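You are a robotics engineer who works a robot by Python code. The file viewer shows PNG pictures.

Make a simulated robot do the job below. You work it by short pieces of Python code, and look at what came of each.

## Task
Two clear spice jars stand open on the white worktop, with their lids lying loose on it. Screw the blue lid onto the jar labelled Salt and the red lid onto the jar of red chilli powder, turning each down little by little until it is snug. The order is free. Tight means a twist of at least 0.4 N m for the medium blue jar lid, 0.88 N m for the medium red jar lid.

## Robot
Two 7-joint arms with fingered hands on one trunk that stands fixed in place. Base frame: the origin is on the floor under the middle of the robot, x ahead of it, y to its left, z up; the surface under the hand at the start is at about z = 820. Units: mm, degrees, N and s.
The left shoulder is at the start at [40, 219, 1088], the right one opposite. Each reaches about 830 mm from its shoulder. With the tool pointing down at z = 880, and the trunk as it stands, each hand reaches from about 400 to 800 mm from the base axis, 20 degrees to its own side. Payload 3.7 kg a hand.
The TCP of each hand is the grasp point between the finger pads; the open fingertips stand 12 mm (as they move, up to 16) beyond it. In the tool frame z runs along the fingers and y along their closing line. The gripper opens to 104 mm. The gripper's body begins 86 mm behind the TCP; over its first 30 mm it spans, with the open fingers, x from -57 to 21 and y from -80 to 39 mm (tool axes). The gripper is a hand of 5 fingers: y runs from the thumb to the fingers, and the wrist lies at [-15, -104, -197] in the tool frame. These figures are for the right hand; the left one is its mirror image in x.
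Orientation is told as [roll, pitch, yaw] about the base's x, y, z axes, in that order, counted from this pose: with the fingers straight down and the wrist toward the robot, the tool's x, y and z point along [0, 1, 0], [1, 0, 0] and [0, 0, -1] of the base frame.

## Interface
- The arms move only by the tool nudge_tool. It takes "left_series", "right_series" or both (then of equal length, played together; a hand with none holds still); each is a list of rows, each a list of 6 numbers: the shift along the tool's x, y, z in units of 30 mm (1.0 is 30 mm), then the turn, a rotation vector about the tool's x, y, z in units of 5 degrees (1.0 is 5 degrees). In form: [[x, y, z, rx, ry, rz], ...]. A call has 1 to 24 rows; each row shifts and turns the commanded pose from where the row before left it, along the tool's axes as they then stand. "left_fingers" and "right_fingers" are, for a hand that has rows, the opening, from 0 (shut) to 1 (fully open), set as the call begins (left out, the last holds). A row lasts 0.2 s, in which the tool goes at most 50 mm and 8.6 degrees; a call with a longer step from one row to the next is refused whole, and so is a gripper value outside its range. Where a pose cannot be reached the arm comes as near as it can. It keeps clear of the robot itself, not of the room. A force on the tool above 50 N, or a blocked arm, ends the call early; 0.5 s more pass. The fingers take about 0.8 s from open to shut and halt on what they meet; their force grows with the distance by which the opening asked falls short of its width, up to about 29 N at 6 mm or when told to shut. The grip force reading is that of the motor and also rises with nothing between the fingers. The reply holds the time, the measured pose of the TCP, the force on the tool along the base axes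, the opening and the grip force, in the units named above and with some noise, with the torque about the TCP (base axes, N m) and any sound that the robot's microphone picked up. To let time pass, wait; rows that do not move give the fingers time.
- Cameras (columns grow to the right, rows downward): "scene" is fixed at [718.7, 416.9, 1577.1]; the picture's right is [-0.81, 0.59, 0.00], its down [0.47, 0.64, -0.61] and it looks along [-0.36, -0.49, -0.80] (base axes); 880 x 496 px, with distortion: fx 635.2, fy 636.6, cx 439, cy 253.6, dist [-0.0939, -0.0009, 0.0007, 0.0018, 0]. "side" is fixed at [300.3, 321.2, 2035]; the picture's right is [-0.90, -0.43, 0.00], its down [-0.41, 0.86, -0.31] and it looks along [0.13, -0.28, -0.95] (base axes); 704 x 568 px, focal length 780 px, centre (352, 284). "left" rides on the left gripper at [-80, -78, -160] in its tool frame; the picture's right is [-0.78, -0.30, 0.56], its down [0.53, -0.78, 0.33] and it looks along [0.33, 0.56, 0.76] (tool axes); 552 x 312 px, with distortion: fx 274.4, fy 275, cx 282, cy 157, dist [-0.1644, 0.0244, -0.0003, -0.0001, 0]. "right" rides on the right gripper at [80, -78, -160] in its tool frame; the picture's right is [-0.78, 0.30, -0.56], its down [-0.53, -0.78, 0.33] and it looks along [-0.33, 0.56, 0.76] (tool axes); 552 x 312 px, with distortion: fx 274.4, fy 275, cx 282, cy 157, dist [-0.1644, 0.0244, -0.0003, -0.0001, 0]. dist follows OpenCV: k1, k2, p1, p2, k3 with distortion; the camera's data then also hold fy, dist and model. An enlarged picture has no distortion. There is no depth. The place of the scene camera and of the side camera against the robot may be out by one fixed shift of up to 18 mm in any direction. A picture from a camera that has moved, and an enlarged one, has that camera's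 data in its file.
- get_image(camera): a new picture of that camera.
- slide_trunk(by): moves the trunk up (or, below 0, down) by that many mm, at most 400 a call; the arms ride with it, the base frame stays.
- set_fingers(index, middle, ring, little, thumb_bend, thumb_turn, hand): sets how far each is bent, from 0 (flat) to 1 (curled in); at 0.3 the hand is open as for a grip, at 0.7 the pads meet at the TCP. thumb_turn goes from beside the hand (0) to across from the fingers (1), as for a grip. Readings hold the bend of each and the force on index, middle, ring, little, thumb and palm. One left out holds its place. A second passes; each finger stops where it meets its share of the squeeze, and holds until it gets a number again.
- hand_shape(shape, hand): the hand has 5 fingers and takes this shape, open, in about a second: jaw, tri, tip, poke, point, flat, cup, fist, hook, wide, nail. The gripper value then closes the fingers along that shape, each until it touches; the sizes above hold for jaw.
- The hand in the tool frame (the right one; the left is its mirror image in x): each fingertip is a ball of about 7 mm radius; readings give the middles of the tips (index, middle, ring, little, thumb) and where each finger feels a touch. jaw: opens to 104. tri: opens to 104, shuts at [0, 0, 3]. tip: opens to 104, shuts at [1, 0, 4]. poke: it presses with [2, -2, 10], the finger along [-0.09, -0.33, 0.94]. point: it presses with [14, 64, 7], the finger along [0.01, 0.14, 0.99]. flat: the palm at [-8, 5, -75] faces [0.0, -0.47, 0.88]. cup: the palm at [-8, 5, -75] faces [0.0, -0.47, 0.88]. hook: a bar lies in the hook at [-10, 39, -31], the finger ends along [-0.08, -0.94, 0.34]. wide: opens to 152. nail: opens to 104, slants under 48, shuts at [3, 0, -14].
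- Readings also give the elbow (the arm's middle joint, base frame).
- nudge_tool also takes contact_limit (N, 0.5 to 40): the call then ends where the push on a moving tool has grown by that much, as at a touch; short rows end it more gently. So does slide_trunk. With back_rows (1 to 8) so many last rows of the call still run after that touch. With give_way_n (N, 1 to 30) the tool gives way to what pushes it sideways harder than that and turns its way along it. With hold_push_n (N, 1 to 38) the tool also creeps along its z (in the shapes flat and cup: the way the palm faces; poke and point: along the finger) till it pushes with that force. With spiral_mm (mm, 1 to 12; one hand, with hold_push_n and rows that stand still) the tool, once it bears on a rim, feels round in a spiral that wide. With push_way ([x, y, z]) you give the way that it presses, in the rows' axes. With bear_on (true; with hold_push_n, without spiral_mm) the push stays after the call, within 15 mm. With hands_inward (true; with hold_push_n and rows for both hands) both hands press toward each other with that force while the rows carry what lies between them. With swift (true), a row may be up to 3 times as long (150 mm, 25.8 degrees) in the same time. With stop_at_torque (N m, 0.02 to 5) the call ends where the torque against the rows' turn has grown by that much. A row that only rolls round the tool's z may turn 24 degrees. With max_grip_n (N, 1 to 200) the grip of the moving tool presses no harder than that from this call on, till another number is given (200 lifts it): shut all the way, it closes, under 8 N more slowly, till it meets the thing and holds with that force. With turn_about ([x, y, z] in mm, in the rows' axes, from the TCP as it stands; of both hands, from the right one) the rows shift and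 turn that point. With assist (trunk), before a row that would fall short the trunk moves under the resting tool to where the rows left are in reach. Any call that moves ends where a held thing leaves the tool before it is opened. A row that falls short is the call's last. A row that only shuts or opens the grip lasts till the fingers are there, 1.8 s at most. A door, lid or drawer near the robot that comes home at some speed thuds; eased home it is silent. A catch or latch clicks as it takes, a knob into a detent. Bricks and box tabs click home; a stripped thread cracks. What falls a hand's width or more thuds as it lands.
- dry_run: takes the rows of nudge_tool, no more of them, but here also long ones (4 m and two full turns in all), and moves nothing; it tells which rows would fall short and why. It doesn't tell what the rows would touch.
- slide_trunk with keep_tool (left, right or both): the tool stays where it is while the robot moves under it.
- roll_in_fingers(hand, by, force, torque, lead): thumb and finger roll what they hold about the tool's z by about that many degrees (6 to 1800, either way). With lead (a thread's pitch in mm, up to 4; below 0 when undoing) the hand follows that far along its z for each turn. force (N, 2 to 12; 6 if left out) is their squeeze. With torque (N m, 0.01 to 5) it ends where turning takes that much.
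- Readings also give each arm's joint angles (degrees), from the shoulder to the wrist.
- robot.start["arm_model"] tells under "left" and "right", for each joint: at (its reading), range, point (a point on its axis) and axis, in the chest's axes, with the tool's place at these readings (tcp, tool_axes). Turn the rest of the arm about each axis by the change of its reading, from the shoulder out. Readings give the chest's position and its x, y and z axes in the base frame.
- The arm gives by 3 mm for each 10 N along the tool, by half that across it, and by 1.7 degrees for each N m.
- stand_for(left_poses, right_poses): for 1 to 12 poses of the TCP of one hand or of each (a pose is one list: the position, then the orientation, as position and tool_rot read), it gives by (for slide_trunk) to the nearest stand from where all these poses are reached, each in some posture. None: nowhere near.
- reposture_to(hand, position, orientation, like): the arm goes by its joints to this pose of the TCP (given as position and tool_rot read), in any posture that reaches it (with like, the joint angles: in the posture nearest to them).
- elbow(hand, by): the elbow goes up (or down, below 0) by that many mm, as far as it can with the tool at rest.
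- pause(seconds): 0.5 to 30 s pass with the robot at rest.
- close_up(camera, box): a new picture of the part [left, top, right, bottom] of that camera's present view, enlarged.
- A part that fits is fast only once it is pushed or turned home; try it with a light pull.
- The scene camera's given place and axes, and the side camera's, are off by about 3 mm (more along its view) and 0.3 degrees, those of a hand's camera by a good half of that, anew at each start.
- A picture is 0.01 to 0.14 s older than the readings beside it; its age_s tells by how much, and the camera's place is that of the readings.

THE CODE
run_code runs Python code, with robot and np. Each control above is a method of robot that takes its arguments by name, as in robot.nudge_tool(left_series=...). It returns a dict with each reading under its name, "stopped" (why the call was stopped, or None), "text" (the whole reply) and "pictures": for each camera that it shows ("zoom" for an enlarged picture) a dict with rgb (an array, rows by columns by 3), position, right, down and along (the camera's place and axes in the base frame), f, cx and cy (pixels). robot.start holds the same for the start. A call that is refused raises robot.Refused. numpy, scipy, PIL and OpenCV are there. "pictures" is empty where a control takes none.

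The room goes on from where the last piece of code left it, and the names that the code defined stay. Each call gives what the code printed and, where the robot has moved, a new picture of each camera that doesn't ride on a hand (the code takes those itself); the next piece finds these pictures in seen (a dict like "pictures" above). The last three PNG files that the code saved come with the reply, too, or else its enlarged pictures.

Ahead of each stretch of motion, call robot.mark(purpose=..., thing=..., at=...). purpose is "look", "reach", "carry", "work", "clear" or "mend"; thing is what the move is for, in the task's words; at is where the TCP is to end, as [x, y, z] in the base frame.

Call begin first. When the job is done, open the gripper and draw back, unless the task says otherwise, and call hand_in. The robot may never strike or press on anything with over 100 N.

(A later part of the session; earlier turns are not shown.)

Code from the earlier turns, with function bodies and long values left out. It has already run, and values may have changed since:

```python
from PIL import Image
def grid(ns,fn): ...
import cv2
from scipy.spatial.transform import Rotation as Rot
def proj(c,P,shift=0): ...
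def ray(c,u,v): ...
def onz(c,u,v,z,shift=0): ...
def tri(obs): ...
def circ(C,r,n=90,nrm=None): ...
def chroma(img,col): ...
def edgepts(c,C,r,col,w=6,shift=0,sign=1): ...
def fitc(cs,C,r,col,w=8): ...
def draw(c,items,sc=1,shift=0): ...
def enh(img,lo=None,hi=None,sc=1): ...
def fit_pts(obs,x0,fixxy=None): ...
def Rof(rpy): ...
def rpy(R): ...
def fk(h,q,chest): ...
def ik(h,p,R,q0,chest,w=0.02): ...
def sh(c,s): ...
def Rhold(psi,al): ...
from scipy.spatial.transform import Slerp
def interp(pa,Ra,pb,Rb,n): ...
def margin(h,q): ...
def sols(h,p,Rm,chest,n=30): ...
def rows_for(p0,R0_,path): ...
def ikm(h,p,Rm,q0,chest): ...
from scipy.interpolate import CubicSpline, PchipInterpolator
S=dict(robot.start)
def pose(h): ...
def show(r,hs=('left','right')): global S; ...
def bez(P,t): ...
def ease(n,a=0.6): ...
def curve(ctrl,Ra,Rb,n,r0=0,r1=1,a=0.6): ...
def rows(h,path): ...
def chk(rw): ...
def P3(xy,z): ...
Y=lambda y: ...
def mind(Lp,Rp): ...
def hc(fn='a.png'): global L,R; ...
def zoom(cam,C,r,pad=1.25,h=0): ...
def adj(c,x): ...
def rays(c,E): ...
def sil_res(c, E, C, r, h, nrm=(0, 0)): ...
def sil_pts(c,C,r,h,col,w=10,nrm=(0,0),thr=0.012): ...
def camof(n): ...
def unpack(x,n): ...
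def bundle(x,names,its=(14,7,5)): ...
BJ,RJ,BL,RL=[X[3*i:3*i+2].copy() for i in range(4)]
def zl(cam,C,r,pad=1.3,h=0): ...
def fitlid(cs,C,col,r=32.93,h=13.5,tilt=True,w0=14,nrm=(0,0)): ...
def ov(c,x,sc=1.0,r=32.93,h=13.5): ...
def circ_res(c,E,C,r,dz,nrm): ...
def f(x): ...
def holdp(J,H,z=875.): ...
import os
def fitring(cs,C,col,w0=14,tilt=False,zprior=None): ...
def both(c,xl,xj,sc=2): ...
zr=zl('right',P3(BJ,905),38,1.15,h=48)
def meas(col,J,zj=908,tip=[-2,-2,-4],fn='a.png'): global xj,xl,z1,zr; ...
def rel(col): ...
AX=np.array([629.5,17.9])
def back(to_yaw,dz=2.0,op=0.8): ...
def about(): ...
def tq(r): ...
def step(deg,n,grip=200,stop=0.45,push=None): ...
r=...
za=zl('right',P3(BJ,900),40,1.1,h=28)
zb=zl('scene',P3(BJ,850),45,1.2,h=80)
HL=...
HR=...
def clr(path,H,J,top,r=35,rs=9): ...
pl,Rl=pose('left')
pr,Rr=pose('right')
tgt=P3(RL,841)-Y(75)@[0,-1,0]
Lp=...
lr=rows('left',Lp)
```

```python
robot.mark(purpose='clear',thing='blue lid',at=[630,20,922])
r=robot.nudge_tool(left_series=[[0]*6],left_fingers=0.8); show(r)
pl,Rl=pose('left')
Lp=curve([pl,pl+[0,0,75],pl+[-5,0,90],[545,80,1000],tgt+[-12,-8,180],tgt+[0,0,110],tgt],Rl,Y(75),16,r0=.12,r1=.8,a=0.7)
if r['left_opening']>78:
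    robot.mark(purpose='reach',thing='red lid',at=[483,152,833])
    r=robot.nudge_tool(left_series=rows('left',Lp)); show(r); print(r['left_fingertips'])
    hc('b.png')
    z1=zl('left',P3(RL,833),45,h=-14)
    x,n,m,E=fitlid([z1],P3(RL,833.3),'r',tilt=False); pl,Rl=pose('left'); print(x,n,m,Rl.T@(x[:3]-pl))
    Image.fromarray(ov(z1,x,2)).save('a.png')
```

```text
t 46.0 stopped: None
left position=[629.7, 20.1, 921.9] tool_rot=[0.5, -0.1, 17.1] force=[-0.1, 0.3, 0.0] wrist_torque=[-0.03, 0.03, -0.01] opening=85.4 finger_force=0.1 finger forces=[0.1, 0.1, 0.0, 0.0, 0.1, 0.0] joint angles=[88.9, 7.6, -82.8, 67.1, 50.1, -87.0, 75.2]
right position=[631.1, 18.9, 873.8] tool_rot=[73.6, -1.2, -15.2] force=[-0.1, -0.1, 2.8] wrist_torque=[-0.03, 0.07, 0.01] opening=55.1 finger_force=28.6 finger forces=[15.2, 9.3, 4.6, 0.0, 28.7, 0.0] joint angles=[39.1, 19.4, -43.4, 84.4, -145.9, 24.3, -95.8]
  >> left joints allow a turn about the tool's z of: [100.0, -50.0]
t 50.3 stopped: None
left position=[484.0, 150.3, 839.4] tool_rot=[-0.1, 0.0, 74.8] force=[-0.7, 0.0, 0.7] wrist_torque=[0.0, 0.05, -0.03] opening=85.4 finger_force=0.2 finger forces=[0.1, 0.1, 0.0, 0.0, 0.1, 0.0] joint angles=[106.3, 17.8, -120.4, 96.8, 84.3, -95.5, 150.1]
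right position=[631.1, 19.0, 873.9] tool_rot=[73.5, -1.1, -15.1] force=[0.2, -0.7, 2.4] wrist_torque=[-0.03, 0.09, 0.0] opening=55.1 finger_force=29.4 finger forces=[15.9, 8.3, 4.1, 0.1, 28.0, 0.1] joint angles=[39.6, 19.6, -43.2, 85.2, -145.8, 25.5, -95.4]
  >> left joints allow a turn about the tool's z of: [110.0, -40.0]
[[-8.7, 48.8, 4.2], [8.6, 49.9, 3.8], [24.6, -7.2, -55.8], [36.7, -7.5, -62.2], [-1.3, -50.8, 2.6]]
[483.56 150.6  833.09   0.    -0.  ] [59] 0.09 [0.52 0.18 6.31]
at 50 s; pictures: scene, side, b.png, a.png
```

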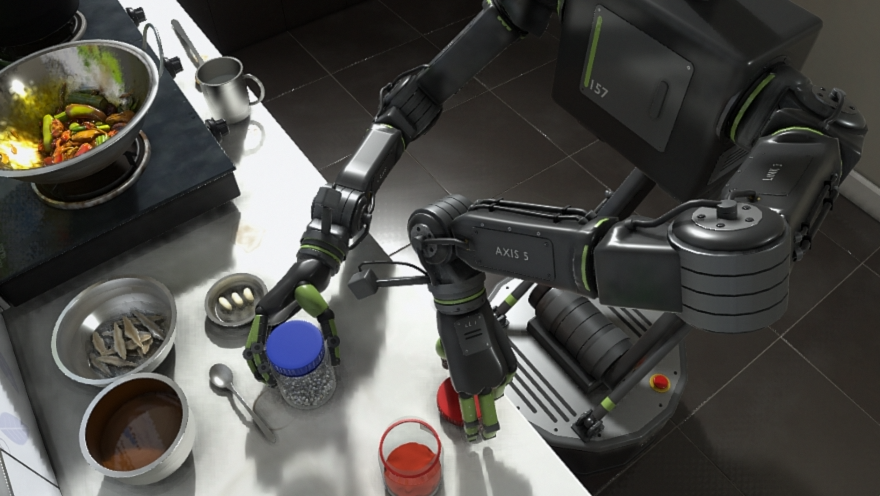

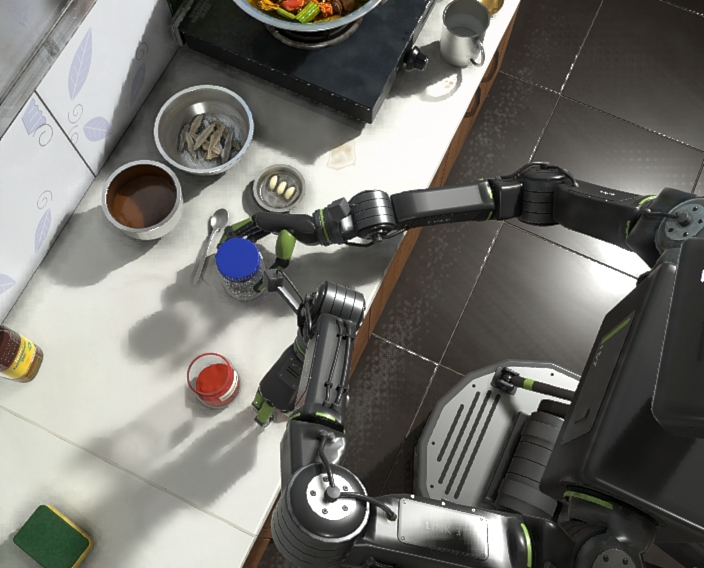

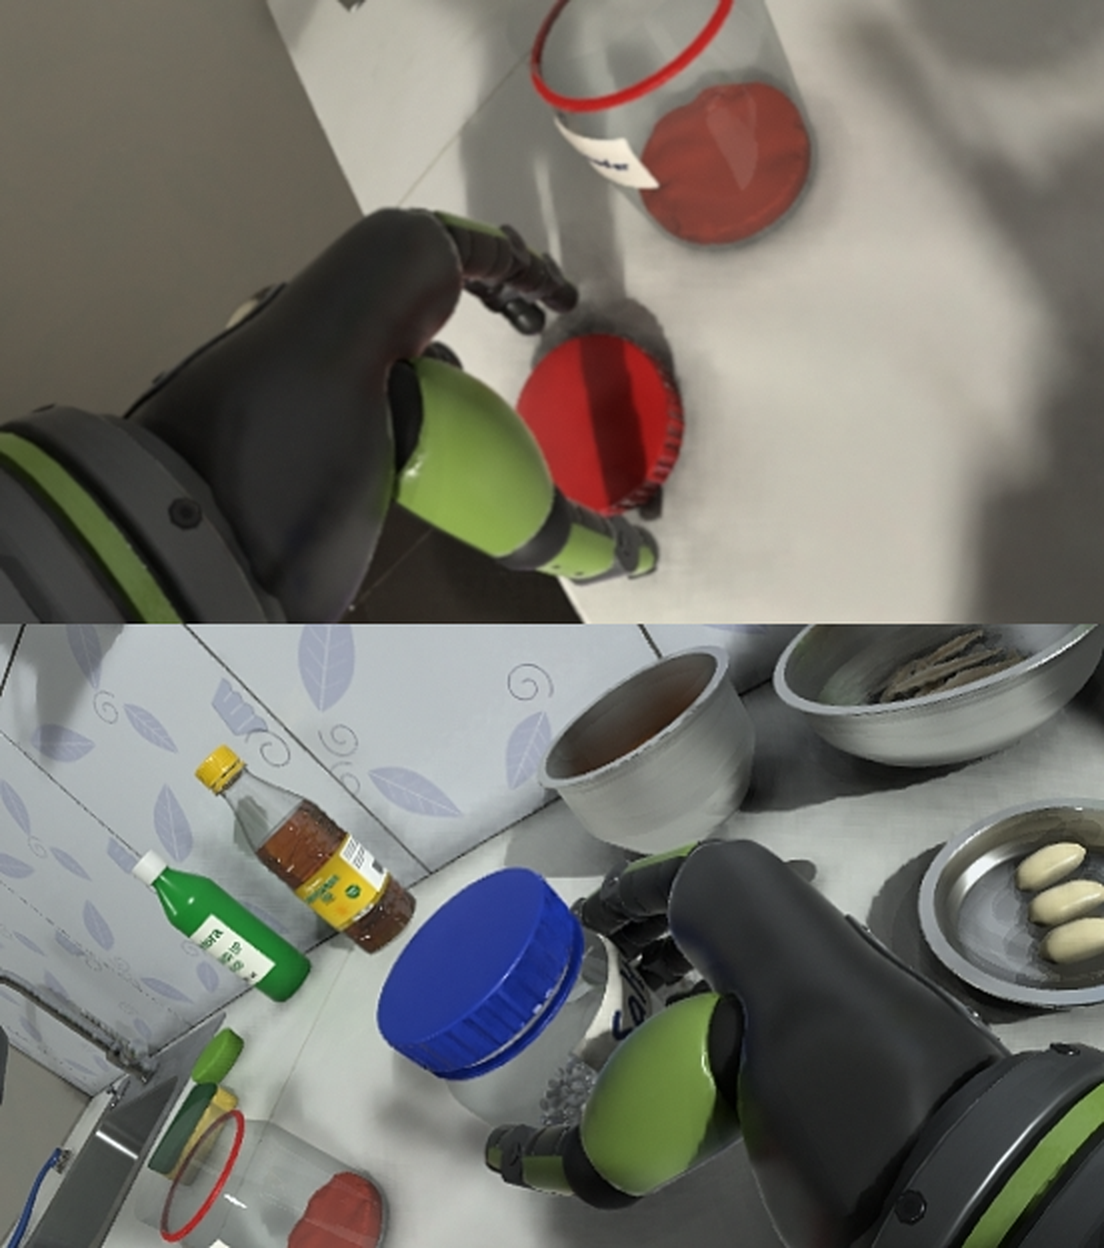

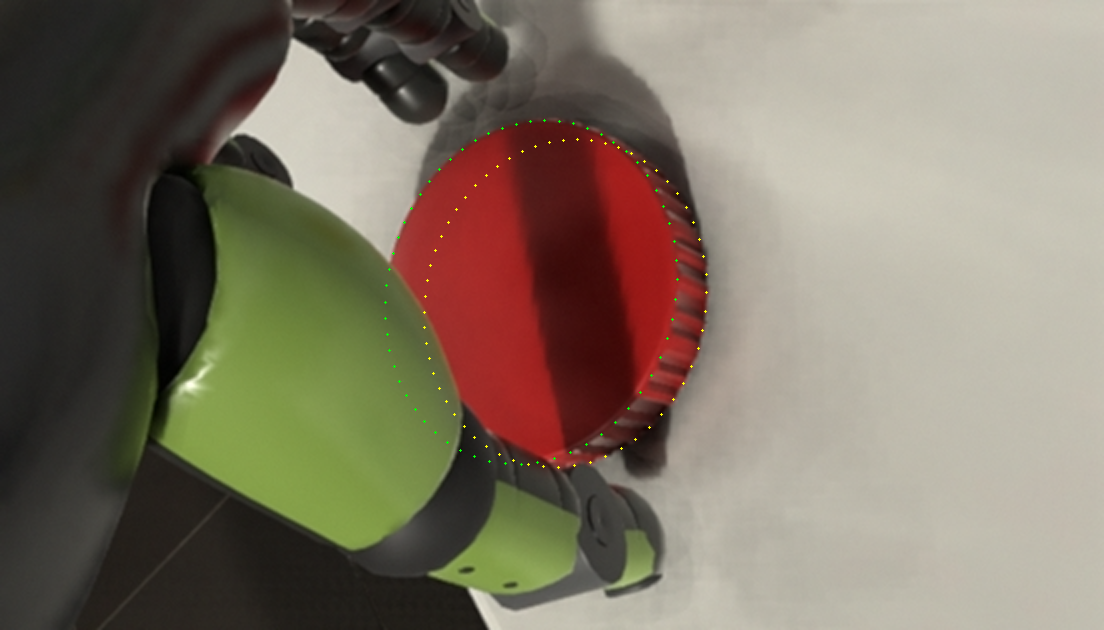

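```python
pl,Rl=pose('left')
Lp=curve([pl,[483.6,151.3,831.0]],Rl,Y(75),4,a=0)
r=robot.nudge_tool(left_series=rows('left',Lp),left_fingers=0.72,contact_limit=2.0); show(r,['left']); print(r['left_fingertips'],r.get('left_touch'))
if r['left_position'][2]<833.6:
    r=robot.nudge_tool(left_series=[[0]*6]*2,left_fingers=0.0,max_grip_n=200); show(r,['left']); print(r['left_fingertips'],r.get('left_touch'))
```

```text
t 51.9 stopped: stopped in row 4 (left hand): the force on the tool changed by as much as was asked; the commanded pose now lies on the row's line, as far along as the tool got
left position=[484.4, 151.9, 834.1] tool_rot=[-0.1, 0.0, 74.8] force=[0.0, -0.3, 0.1] wrist_torque=[0.0, 0.0, 0.0] opening=74.4 finger_force=0.1 finger forces=[0.0, 0.0, 0.1, 0.0, 0.0, 0.0] joint angles=[105.4, 17.8, -120.7, 96.7, 83.5, -95.1, 150.5]
  >> left joints allow a turn about the tool's z of: [110.0, -40.0]
  >> stopped in row 4 (left hand): the force on the tool changed by as much as was asked; the commanded pose now lies on the row's line, as far along as the tool got
[[-9.3, 45.0, 4.5], [10.0, 44.8, 3.9], [24.6, -6.7, -54.8], [36.2, -7.5, -61.9], [0.1, -45.4, 3.0]] None
at 52 s; pictures: scene, side
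```

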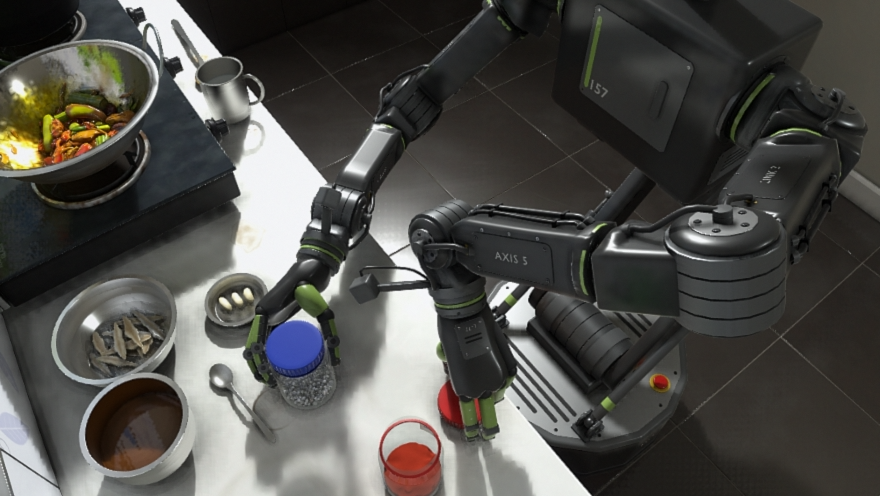

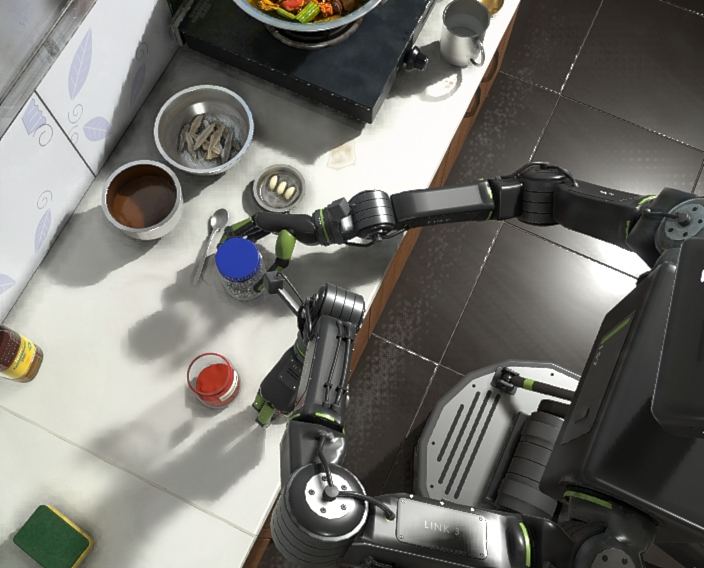

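```python
r=robot.nudge_tool(left_series=[[0,0,1.4/30,0,0,0]]); show(r,['left'])
r=robot.nudge_tool(left_series=[[0]*6]*2,left_fingers=0.0,max_grip_n=200); show(r,['left']); print(r['left_fingertips'],r.get('left_touch'))
pl,Rl=pose('left'); pr,Rr=pose('right')
Hr=Rhold(85,15); Ph,hd=holdp(RJ,Hr,874.5)
Ph=Ph-1.5*Hr[:,1]
hov=P3(RJ,950)-Y(80)@np.array([0,-1.0,0])
def seg(ctrl,Ra,Rb,n,**k): return curve(ctrl,Ra,Rb,n,**k)
def spl(pts,Ra,Rb,n,a=0.6,r0=0,r1=1):
    pts=np.array(pts,float); s=np.r_[0,np.cumsum(np.linalg.norm(np.diff(pts,axis=0),axis=1))]; cs=PchipInterpolator(s/s[-1],pts)
    sl=Slerp([0,1],Rot.from_matrix([Ra,Rb]))
    return [(cs(t),sl(np.clip((t-r0)/(r1-r0),0,1)).as_matrix()) for t in ease(n,a)]
Lp=spl([pl,pl+[0,1,70],[497,170,985],[540,205,1028],[578,205,1025],hov+[0,2,45],hov],Rl,Y(80),22,a=0.3)
Rp=[(pr,Rr)]*3+spl([pr,pr+[-1,-3,50],[622,25,965],[602,85,985],[588,145,972],[584,178,935],Ph+[0,-2,25],Ph],Rr,Hr,16,a=0.6,r0=.25,r1=.7); Rp+=[Rp[-1]]*3
print(np.hstack([np.array([p for p,_ in Lp]).round(),np.array([p for p,_ in Rp]).round()]))
print('R-blue',clr(Rp,HR,BJ+[1,-1],927)); print('R-red',clr(Rp,HR,RJ,923)); print('L-red',clr(Lp,HL,RJ,923)); print(mind(Lp,Rp))
HL2=np.vstack([HL*[1,.8,1],[[0,0,5],[25,0,5],[-25,0,5]]]); HR2=np.vstack([HR,[[80,-78,-160],[90,-78,-150],[50,-80,-160]]])
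print([int(np.linalg.norm((a+HL2@A.T)[:,None]-(b+HR2@B.T)[None],axis=2).min()-18) for (a,A),(b,B) in zip(Lp,Rp)])
lr,rr=rows('left',Lp),rows('right',Rp); print(chk(lr),chk(rr)); print(robot.dry_run(left_series=lr,right_series=rr)['text'])
```

```text
t 52.4 stopped: None
left position=[483.5, 151.2, 831.6] tool_rot=[-0.1, 0.0, 74.8] force=[-0.2, 0.5, -0.4] wrist_torque=[-0.01, 0.01, 0.05] opening=73.5 finger_force=0.0 finger forces=[0.0, 0.2, 0.1, 0.0, 0.0, 0.0] joint angles=[105.3, 17.8, -120.7, 96.9, 83.5, -95.0, 150.7]
  >> left joints allow a turn about the tool's z of: [110.0, -40.0]
t 53.7 stopped: None
left position=[483.4, 151.1, 831.6] tool_rot=[-0.1, 0.0, 74.8] force=[0.1, 0.7, 0.0] wrist_torque=[0.0, 0.0, -0.03] opening=55.6 finger_force=29.2 finger forces=[12.9, 12.8, 0.0, 0.0, 26.7, 0.0] joint angles=[105.3, 17.7, -120.7, 96.9, 83.5, -95.0, 150.7]
  >> left joints allow a turn about the tool's z of: [110.0, -40.0]
[[-7.1, 36.0, 3.8], [9.8, 36.4, 4.3], [24.1, -7.3, -58.1], [35.8, -8.8, -65.1], [-0.3, -35.5, 2.7]] [[-6.9, 32.0, 3.8], [8.8, 33.2, 4.9], None, None, [0.6, -32.2, 2.0]]
[[ 483.  151.  843.  631.   19.  874.]
 [ 483.  151.  856.  631.   19.  874.]
 [ 483.  151.  870.  631.   19.  874.]
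 [ 483.  152.  884.  631.   18.  885.]
 [ 483.  152.  900.  631.   16.  900.]
 [ 484.  153.  916.  630.   16.  918.]
 [ 486.  156.  933.  628.   17.  940.]
 [ 488.  159.  951.  623.   24.  962.]
 [ 492.  164.  968.  616.   38.  974.]
 [ 496.  169.  983.  608.   65.  983.]
 [ 503.  177.  997.  600.   93.  985.]
 [ 513.  189. 1011.  593.  120.  980.]
 [ 525.  200. 1023.  588.  144.  972.]
 [ 539.  205. 1028.  585.  163.  957.]
 [ 556.  205. 1027.  584.  177.  937.]
 [ 574.  205. 1026.  585.  186.  918.]
 [ 582.  203. 1020.  586.  190.  900.]
 [ 586.  195. 1003.  586.  192.  885.]
 [ 586.  193.  988.  586.  192.  874.]
 [ 586.  192.  975.  586.  192.  874.]
 [ 586.  191.  962.  586.  192.  874.]
 [ 586.  191.  950.  586.  192.  874.]]
R-blue [15, 15, 15, 15, 15, 15, 13, 10, 4, 11, 14, 14, 10, 15, 22, 26, 29, 30, 30, 30, 30, 30]
R-red [110, 110, 110, 111, 112, 113, 113, 112, 106, 91, 77, 63, 46, 27, 15, 14, 15, 15, 15, 15, 15, 15]
L-red [33, 33, 36, 36, 37, 37, 37, 40, 48, 58, 69, 81, 92, 96, 93, 90, 84, 68, 53, 40, 28, 18]
[124, 121, 120, 120, 121, 120, 118, 110, 96, 73, 55, 46, 53, 74, 99, 107, 108, 105, 103, 91, 79, 68]
[106, 106, 107, 109, 109, 109, 106, 97, 84, 62, 40, 28, 32, 47, 66, 82, 84, 77, 72, 61, 51, 43]
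(np.float64(21.2), np.float64(0.3)) (np.float64(29.9), np.float64(1.8))
every row is in reach
left fingertips at the last pose, as now bent (base frame): [[600.0, 226.0, 946.0], [582.0, 230.0, 946.0], [561.0, 189.0, 1008.0], [549.0, 190.0, 1015.0], [580.0, 157.0, 947.0]]
right fingertips at the last pose, as now bent (base frame): [[624.0, 193.0, 879.0], [625.0, 189.0, 863.0], [623.0, 181.0, 849.0], [619.0, 166.0, 837.0], [547.0, 198.0, 875.0]]
at 54 s; pictures: scene, side
```

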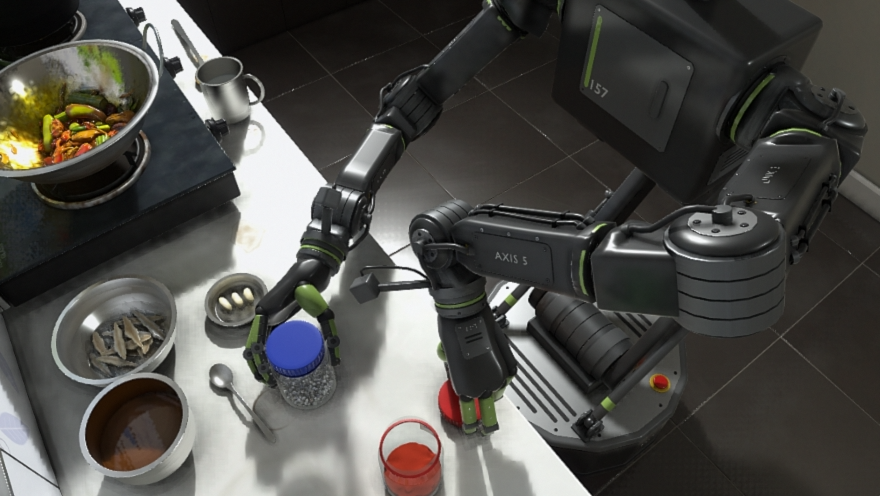

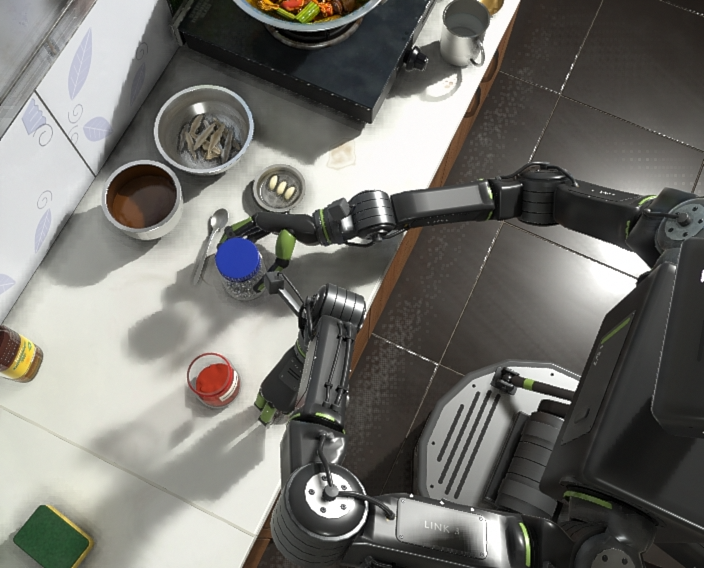

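```python
top=np.array([570,208,1038.])
Lp=spl([pl,pl+[0,1,75],[495,168,985],[530,198,1032],top],Rl,Y(80),12,a=0.5)
Lp+=spl([top,[582,202,1032],hov+[0,2,50],hov],Y(80),Y(80),12,a=1.0)
Rp=[(pr,Rr)]*4+spl([pr,pr+[-1,-2,55],[627,20,975],[606,80,997],[589,145,982],[584,180,940],Ph+[0,-1,25],Ph],Rr,Hr,17,a=0.6,r0=.27,r1=.7); Rp+=[Rp[-1]]*3
print(np.hstack([np.array([p for p,_ in Lp]).round(),np.array([p for p,_ in Rp]).round()]))
c1,c2,c3=clr(Rp,HR,BJ+[1,-1],927),clr(Rp,HR,RJ,923),clr(Lp,HL,RJ,923)
c4=[int(np.linalg.norm((a+HL2@A.T)[:,None]-(b+HR2@B.T)[None],axis=2).min()-18) for (a,A),(b,B) in zip(Lp,Rp)]
print(c1,c2,c3,c4,sep='\n')
lr,rr=rows('left',Lp),rows('right',Rp); print(chk(lr),chk(rr)); d=robot.dry_run(left_series=lr,right_series=rr); print(d['text'].split('\n')[0])
if min(c1+c2+c3)>=12 and min(c4)>=35 and 'every row is in reach' in d['text']:
    robot.mark(purpose='carry',thing='red lid',at=[586,191,925])
    r=robot.nudge_tool(left_series=lr,right_series=rr,right_fingers=1.0); show(r); print(r['left_fingertips'],r.get('left_touch'))
    hc('b.png'); meas('r',RJ,tip=[0,0,-3])
```

```text
[[ 483.  151.  845.  631.   19.  874.]
 [ 483.  151.  864.  631.   19.  874.]
 [ 483.  152.  885.  631.   19.  874.]
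 [ 483.  152.  910.  631.   19.  874.]
 [ 485.  155.  936.  631.   18.  885.]
 [ 490.  161.  963.  631.   18.  899.]
 [ 496.  169.  988.  631.   17.  917.]
 [ 507.  181. 1011.  630.   17.  939.]
 [ 522.  193. 1028.  628.   19.  964.]
 [ 538.  201. 1034.  625.   24.  981.]
 [ 555.  205. 1037.  616.   47.  992.]
 [ 570.  208. 1038.  607.   78.  997.]
 [ 572.  207. 1037.  599.  104.  995.]
 [ 577.  205. 1036.  592.  131.  988.]
 [ 582.  202. 1032.  588.  152.  977.]
 [ 584.  198. 1024.  585.  170.  958.]
 [ 586.  195. 1012.  584.  181.  937.]
 [ 586.  193.  999.  585.  188.  918.]
 [ 586.  192.  987.  586.  191.  900.]
 [ 586.  192.  976.  586.  192.  885.]
 [ 586.  191.  966.  586.  192.  874.]
 [ 586.  191.  957.  586.  192.  874.]
 [ 586.  191.  952.  586.  192.  874.]
 [ 586.  191.  950.  586.  192.  874.]]
[15, 15, 15, 15, 15, 15, 15, 14, 17, 19, 20, 25, 27, 25, 17, 19, 24, 28, 30, 30, 30, 30, 30, 30]
[110, 110, 110, 110, 111, 111, 112, 112, 117, 119, 108, 93, 79, 64, 43, 23, 14, 14, 15, 15, 15, 15, 15, 15]
[33, 34, 37, 38, 38, 47, 63, 81, 96, 101, 103, 103, 102, 100, 96, 89, 77, 64, 52, 41, 32, 24, 20, 18]
[105, 106, 108, 112, 118, 124, 127, 130, 127, 119, 95, 70, 53, 46, 51, 52, 51, 50, 52, 53, 54, 48, 44, 43]
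(np.float64(28.2), np.float64(0.5)) (np.float64(32.1), np.float64(1.8))
every row is in reach
t 59.6 stopped: None
left position=[585.0, 192.5, 950.5] tool_rot=[0.1, 0.0, 80.1] force=[-0.4, 0.5, 0.9] wrist_torque=[-0.02, -0.01, 0.03] opening=50.3 finger_force=29.2 finger forces=[14.2, 14.0, 0.0, 0.0, 28.3, 0.0] joint angles=[113.7, 13.9, -121.4, 67.8, 91.1, -98.8, 124.9]
right position=[585.0, 192.1, 875.1] tool_rot=[75.0, 0.0, -5.2] force=[-0.4, 0.3, 0.1] wrist_torque=[-0.01, -0.01, 0.04] opening=103.0 finger_force=0.0 finger forces=[0.0, 0.0, 0.0, 0.1, 0.0, 0.0] joint angles=[43.7, 0.9, -51.6, 74.7, -153.8, 24.5, -91.2]
  >> left joints allow a turn about the tool's z of: [190.0, -40.0]
  >> right joints allow a turn about the tool's z of: [110.0, -70.0]
[[-9.4, 35.4, 4.4], [8.0, 36.1, 3.9], [25.4, -4.9, -65.0], [37.5, -6.2, -71.0], [-0.3, -35.5, 2.7]] [[-7.9, 31.7, 4.4], [8.1, 31.8, 4.2], None, None, [0.4, -31.8, 1.7]]
ring (array([586.12, 188.04, 907.11,  -0.01,  -0.16]), [92], np.float64(0.07))
lid [582.85 190.1  952.5    0.18  -0.18] [70] 0.06 in tool [ 1.71 -2.73 -2.  ]
at 60 s; pictures: scene, side, b.png, a.png
```

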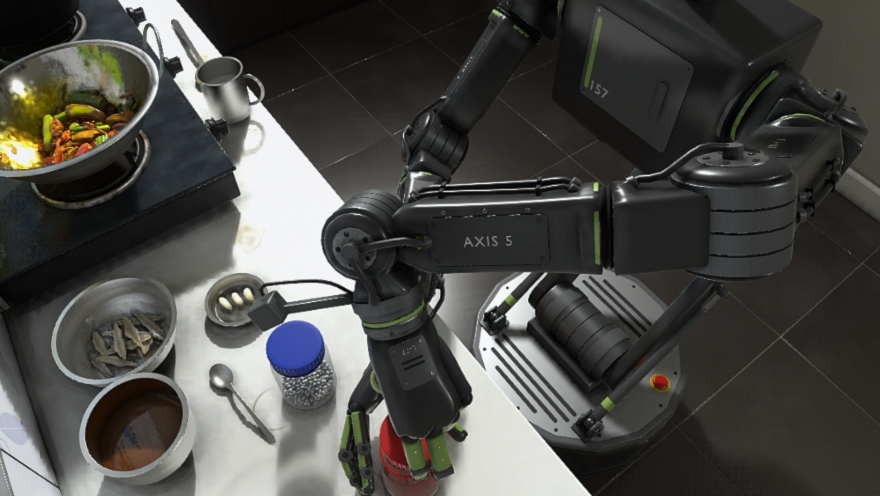

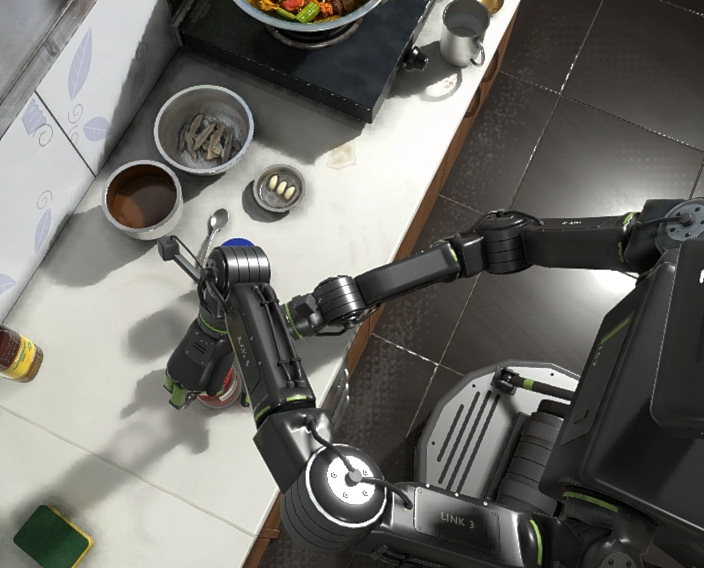

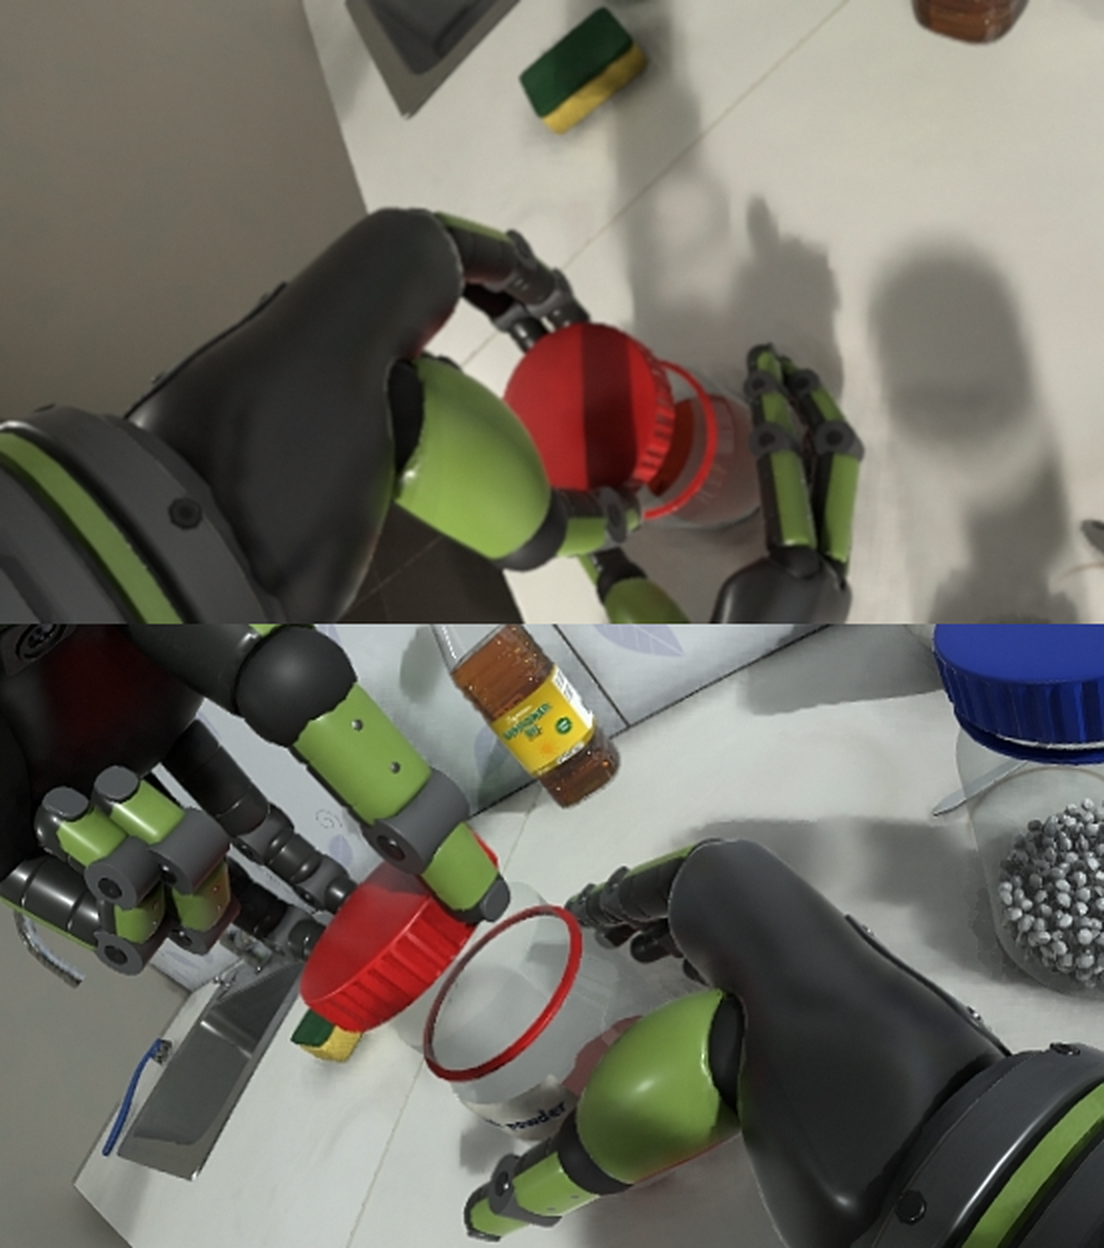

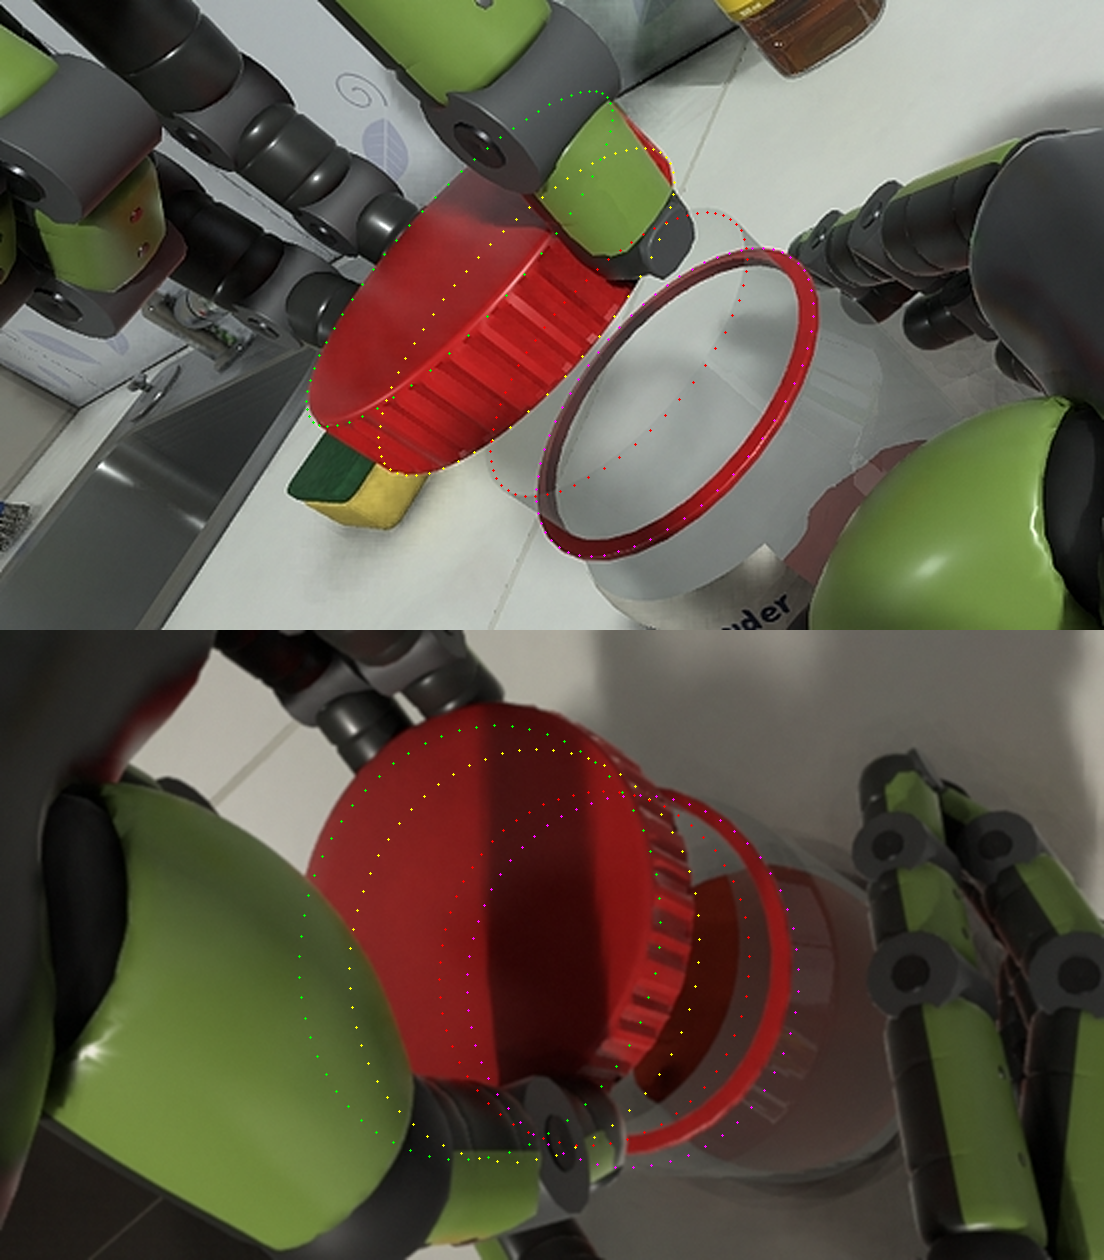

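```python
pl,Rl=pose('left')
Lp=curve([pl,pl+[2.6,-2.2,-13.5]],Rl,Rl,6)
r=robot.nudge_tool(left_series=rows('left',Lp),right_series=[[0]*6]*6,right_fingers=0.0,max_grip_n=200); show(r); print(r['right_fingertips'],r.get('right_touch'))
meas('r',[586.1,188],zj=907.3,tip=[1.7,-2.7,-2]); x=rel('r')
Image.fromarray(np.vstack([both(zr,x[:5],x[5:10]),both(sh(z1,x[10:]),x[:5],x[5:10])])).save('a.png')
```

```text
t 61.4 stopped: None
left position=[587.1, 189.7, 938.4] tool_rot=[0.1, 0.0, 80.1] force=[0.4, -0.5, -0.3] wrist_torque=[-0.02, -0.01, -0.01] opening=50.3 finger_force=29.7 finger forces=[14.2, 14.0, 0.0, 0.0, 28.3, 0.0] joint angles=[112.1, 13.3, -121.5, 67.1, 90.4, -98.0, 125.6]
right position=[585.1, 192.1, 874.8] tool_rot=[75.0, 0.0, -5.2] force=[-0.4, 0.6, -0.7] wrist_torque=[0.0, 0.0, -0.01] opening=79.1 finger_force=25.8 finger forces=[0.0, 1.4, 0.0, 0.0, 1.7, 0.0] joint angles=[43.7, 0.9, -51.6, 74.7, -153.8, 24.5, -91.2]
  >> left joints allow a turn about the tool's z of: [190.0, -40.0]
  >> right joints allow a turn about the tool's z of: [110.0, -70.0]
[[6.4, 53.1, 3.6], [-10.6, 35.6, 3.5], [-26.7, 39.1, 1.2], [-43.6, 35.1, -12.3], [0.2, -46.7, 2.8]] [None, [-11.3, 30.0, 2.0], None, None, [1.0, -40.8, -2.5]]
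ring (array([588.18, 186.4 , 908.58,   1.42,   2.77]), [59], np.float64(0.05))
lid [585.47 187.47 939.2    0.05  -0.13] [62] 0.01 in tool [ 1.22 -2.48 -0.79]
lid [586.2  188.86 938.5    0.49  -0.27] ring [587.87 186.08 908.93   1.53   2.81] leftcam shift [-1.04 -2.09  1.13] 38 12 0.06
lid-ring [-1.67  2.78 29.56]
at 62 s; pictures: scene, side, a.png
```

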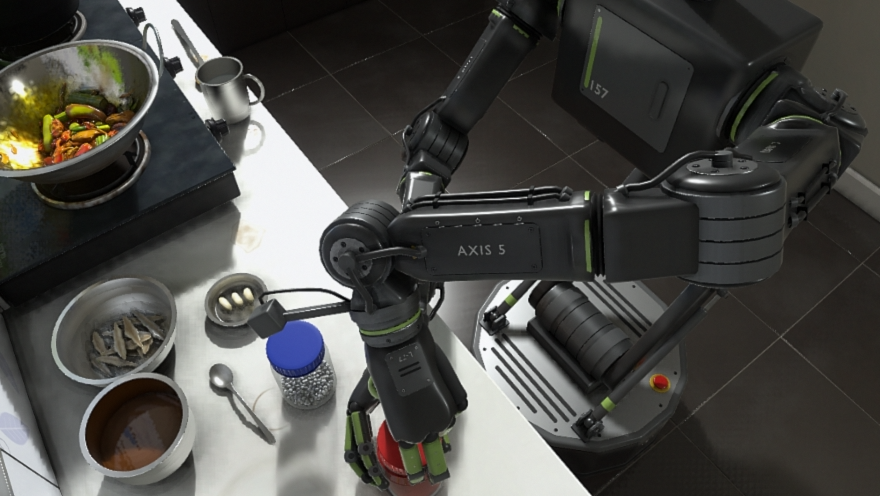

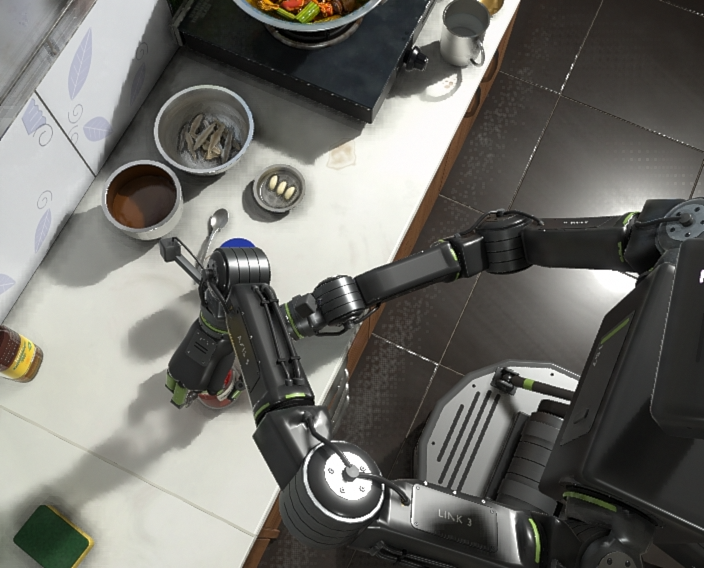

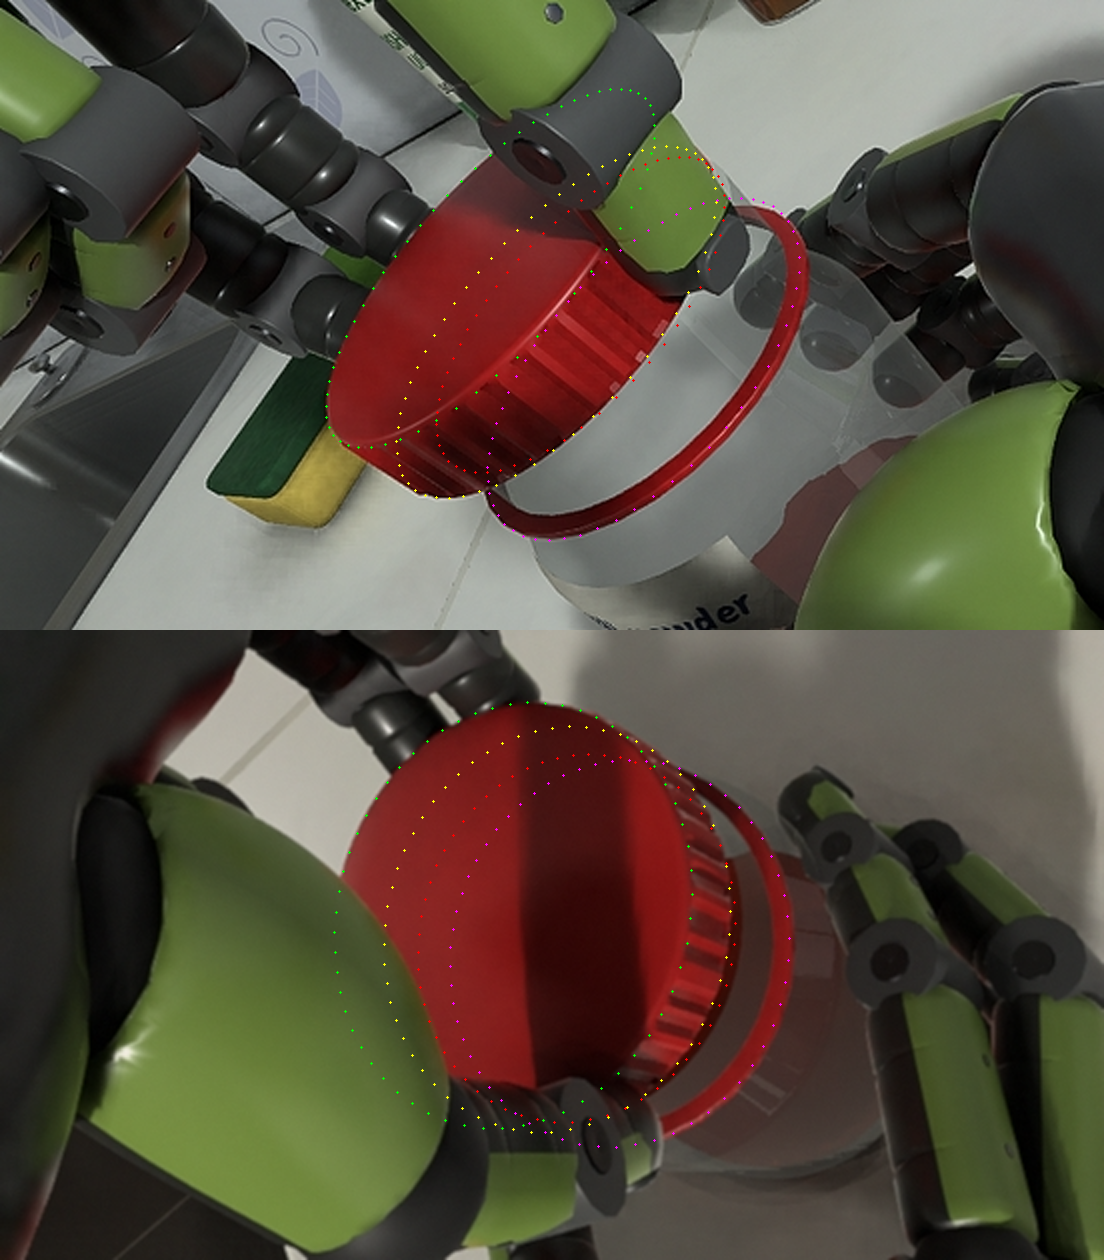

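```python
r=robot.pause(seconds=0.5); show(r); print(r['right_fingertips'],r.get('right_touch'))
meas('r',[586.1,188],zj=907.3,tip=[1.7,-2.7,-2]); x=rel('r')
Image.fromarray(np.vstack([both(zr,x[:5],x[5:10]),both(sh(z1,x[10:]),x[:5],x[5:10])])).save('a.png')
```

```text
t 62.7 stopped: None
left position=[587.1, 189.8, 938.4] tool_rot=[0.1, 0.0, 80.1] force=[-0.3, -0.1, 0.5] wrist_torque=[0.02, 0.01, -0.03] opening=50.3 finger_force=29.0 finger forces=[14.2, 14.0, 0.0, 0.0, 28.4, 0.1] joint angles=[112.1, 13.3, -121.5, 67.1, 90.4, -98.0, 125.5]
right position=[585.2, 191.9, 874.9] tool_rot=[75.0, -0.1, -5.2] force=[0.8, -0.7, 0.1] wrist_torque=[-0.03, -0.03, -0.01] opening=64.6 finger_force=29.1 finger forces=[8.9, 13.8, 4.1, 0.0, 26.5, 0.0] joint angles=[43.7, 0.9, -51.6, 74.7, -153.8, 24.4, -91.3]
[[6.2, 39.7, 6.0], [-11.1, 38.5, 4.2], [-26.8, 39.7, 0.8], [-43.0, 41.0, -12.3], [2.4, -38.5, 3.5]] [[5.5, 36.9, -4.2], [-11.3, 35.5, 3.2], [-27.3, 34.3, 1.2], None, [1.8, -34.7, -2.5]]
ring (array([587.45, 186.06, 908.6 ,   1.71,   2.63]), [60], np.float64(0.04))
lid [585.37 187.45 939.29  -0.02  -0.28] [64] 0.06 in tool [ 1.3  -2.61 -0.88]
lid [586.17 188.9  938.54   0.47  -0.44] ring [587.22 185.79 908.82   1.67   2.72] leftcam shift [-1.01 -1.91  1.01] 38 9 0.07
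lid-ring [-1.05  3.11 29.72]
at 63 s; pictures: scene, side, a.png
```

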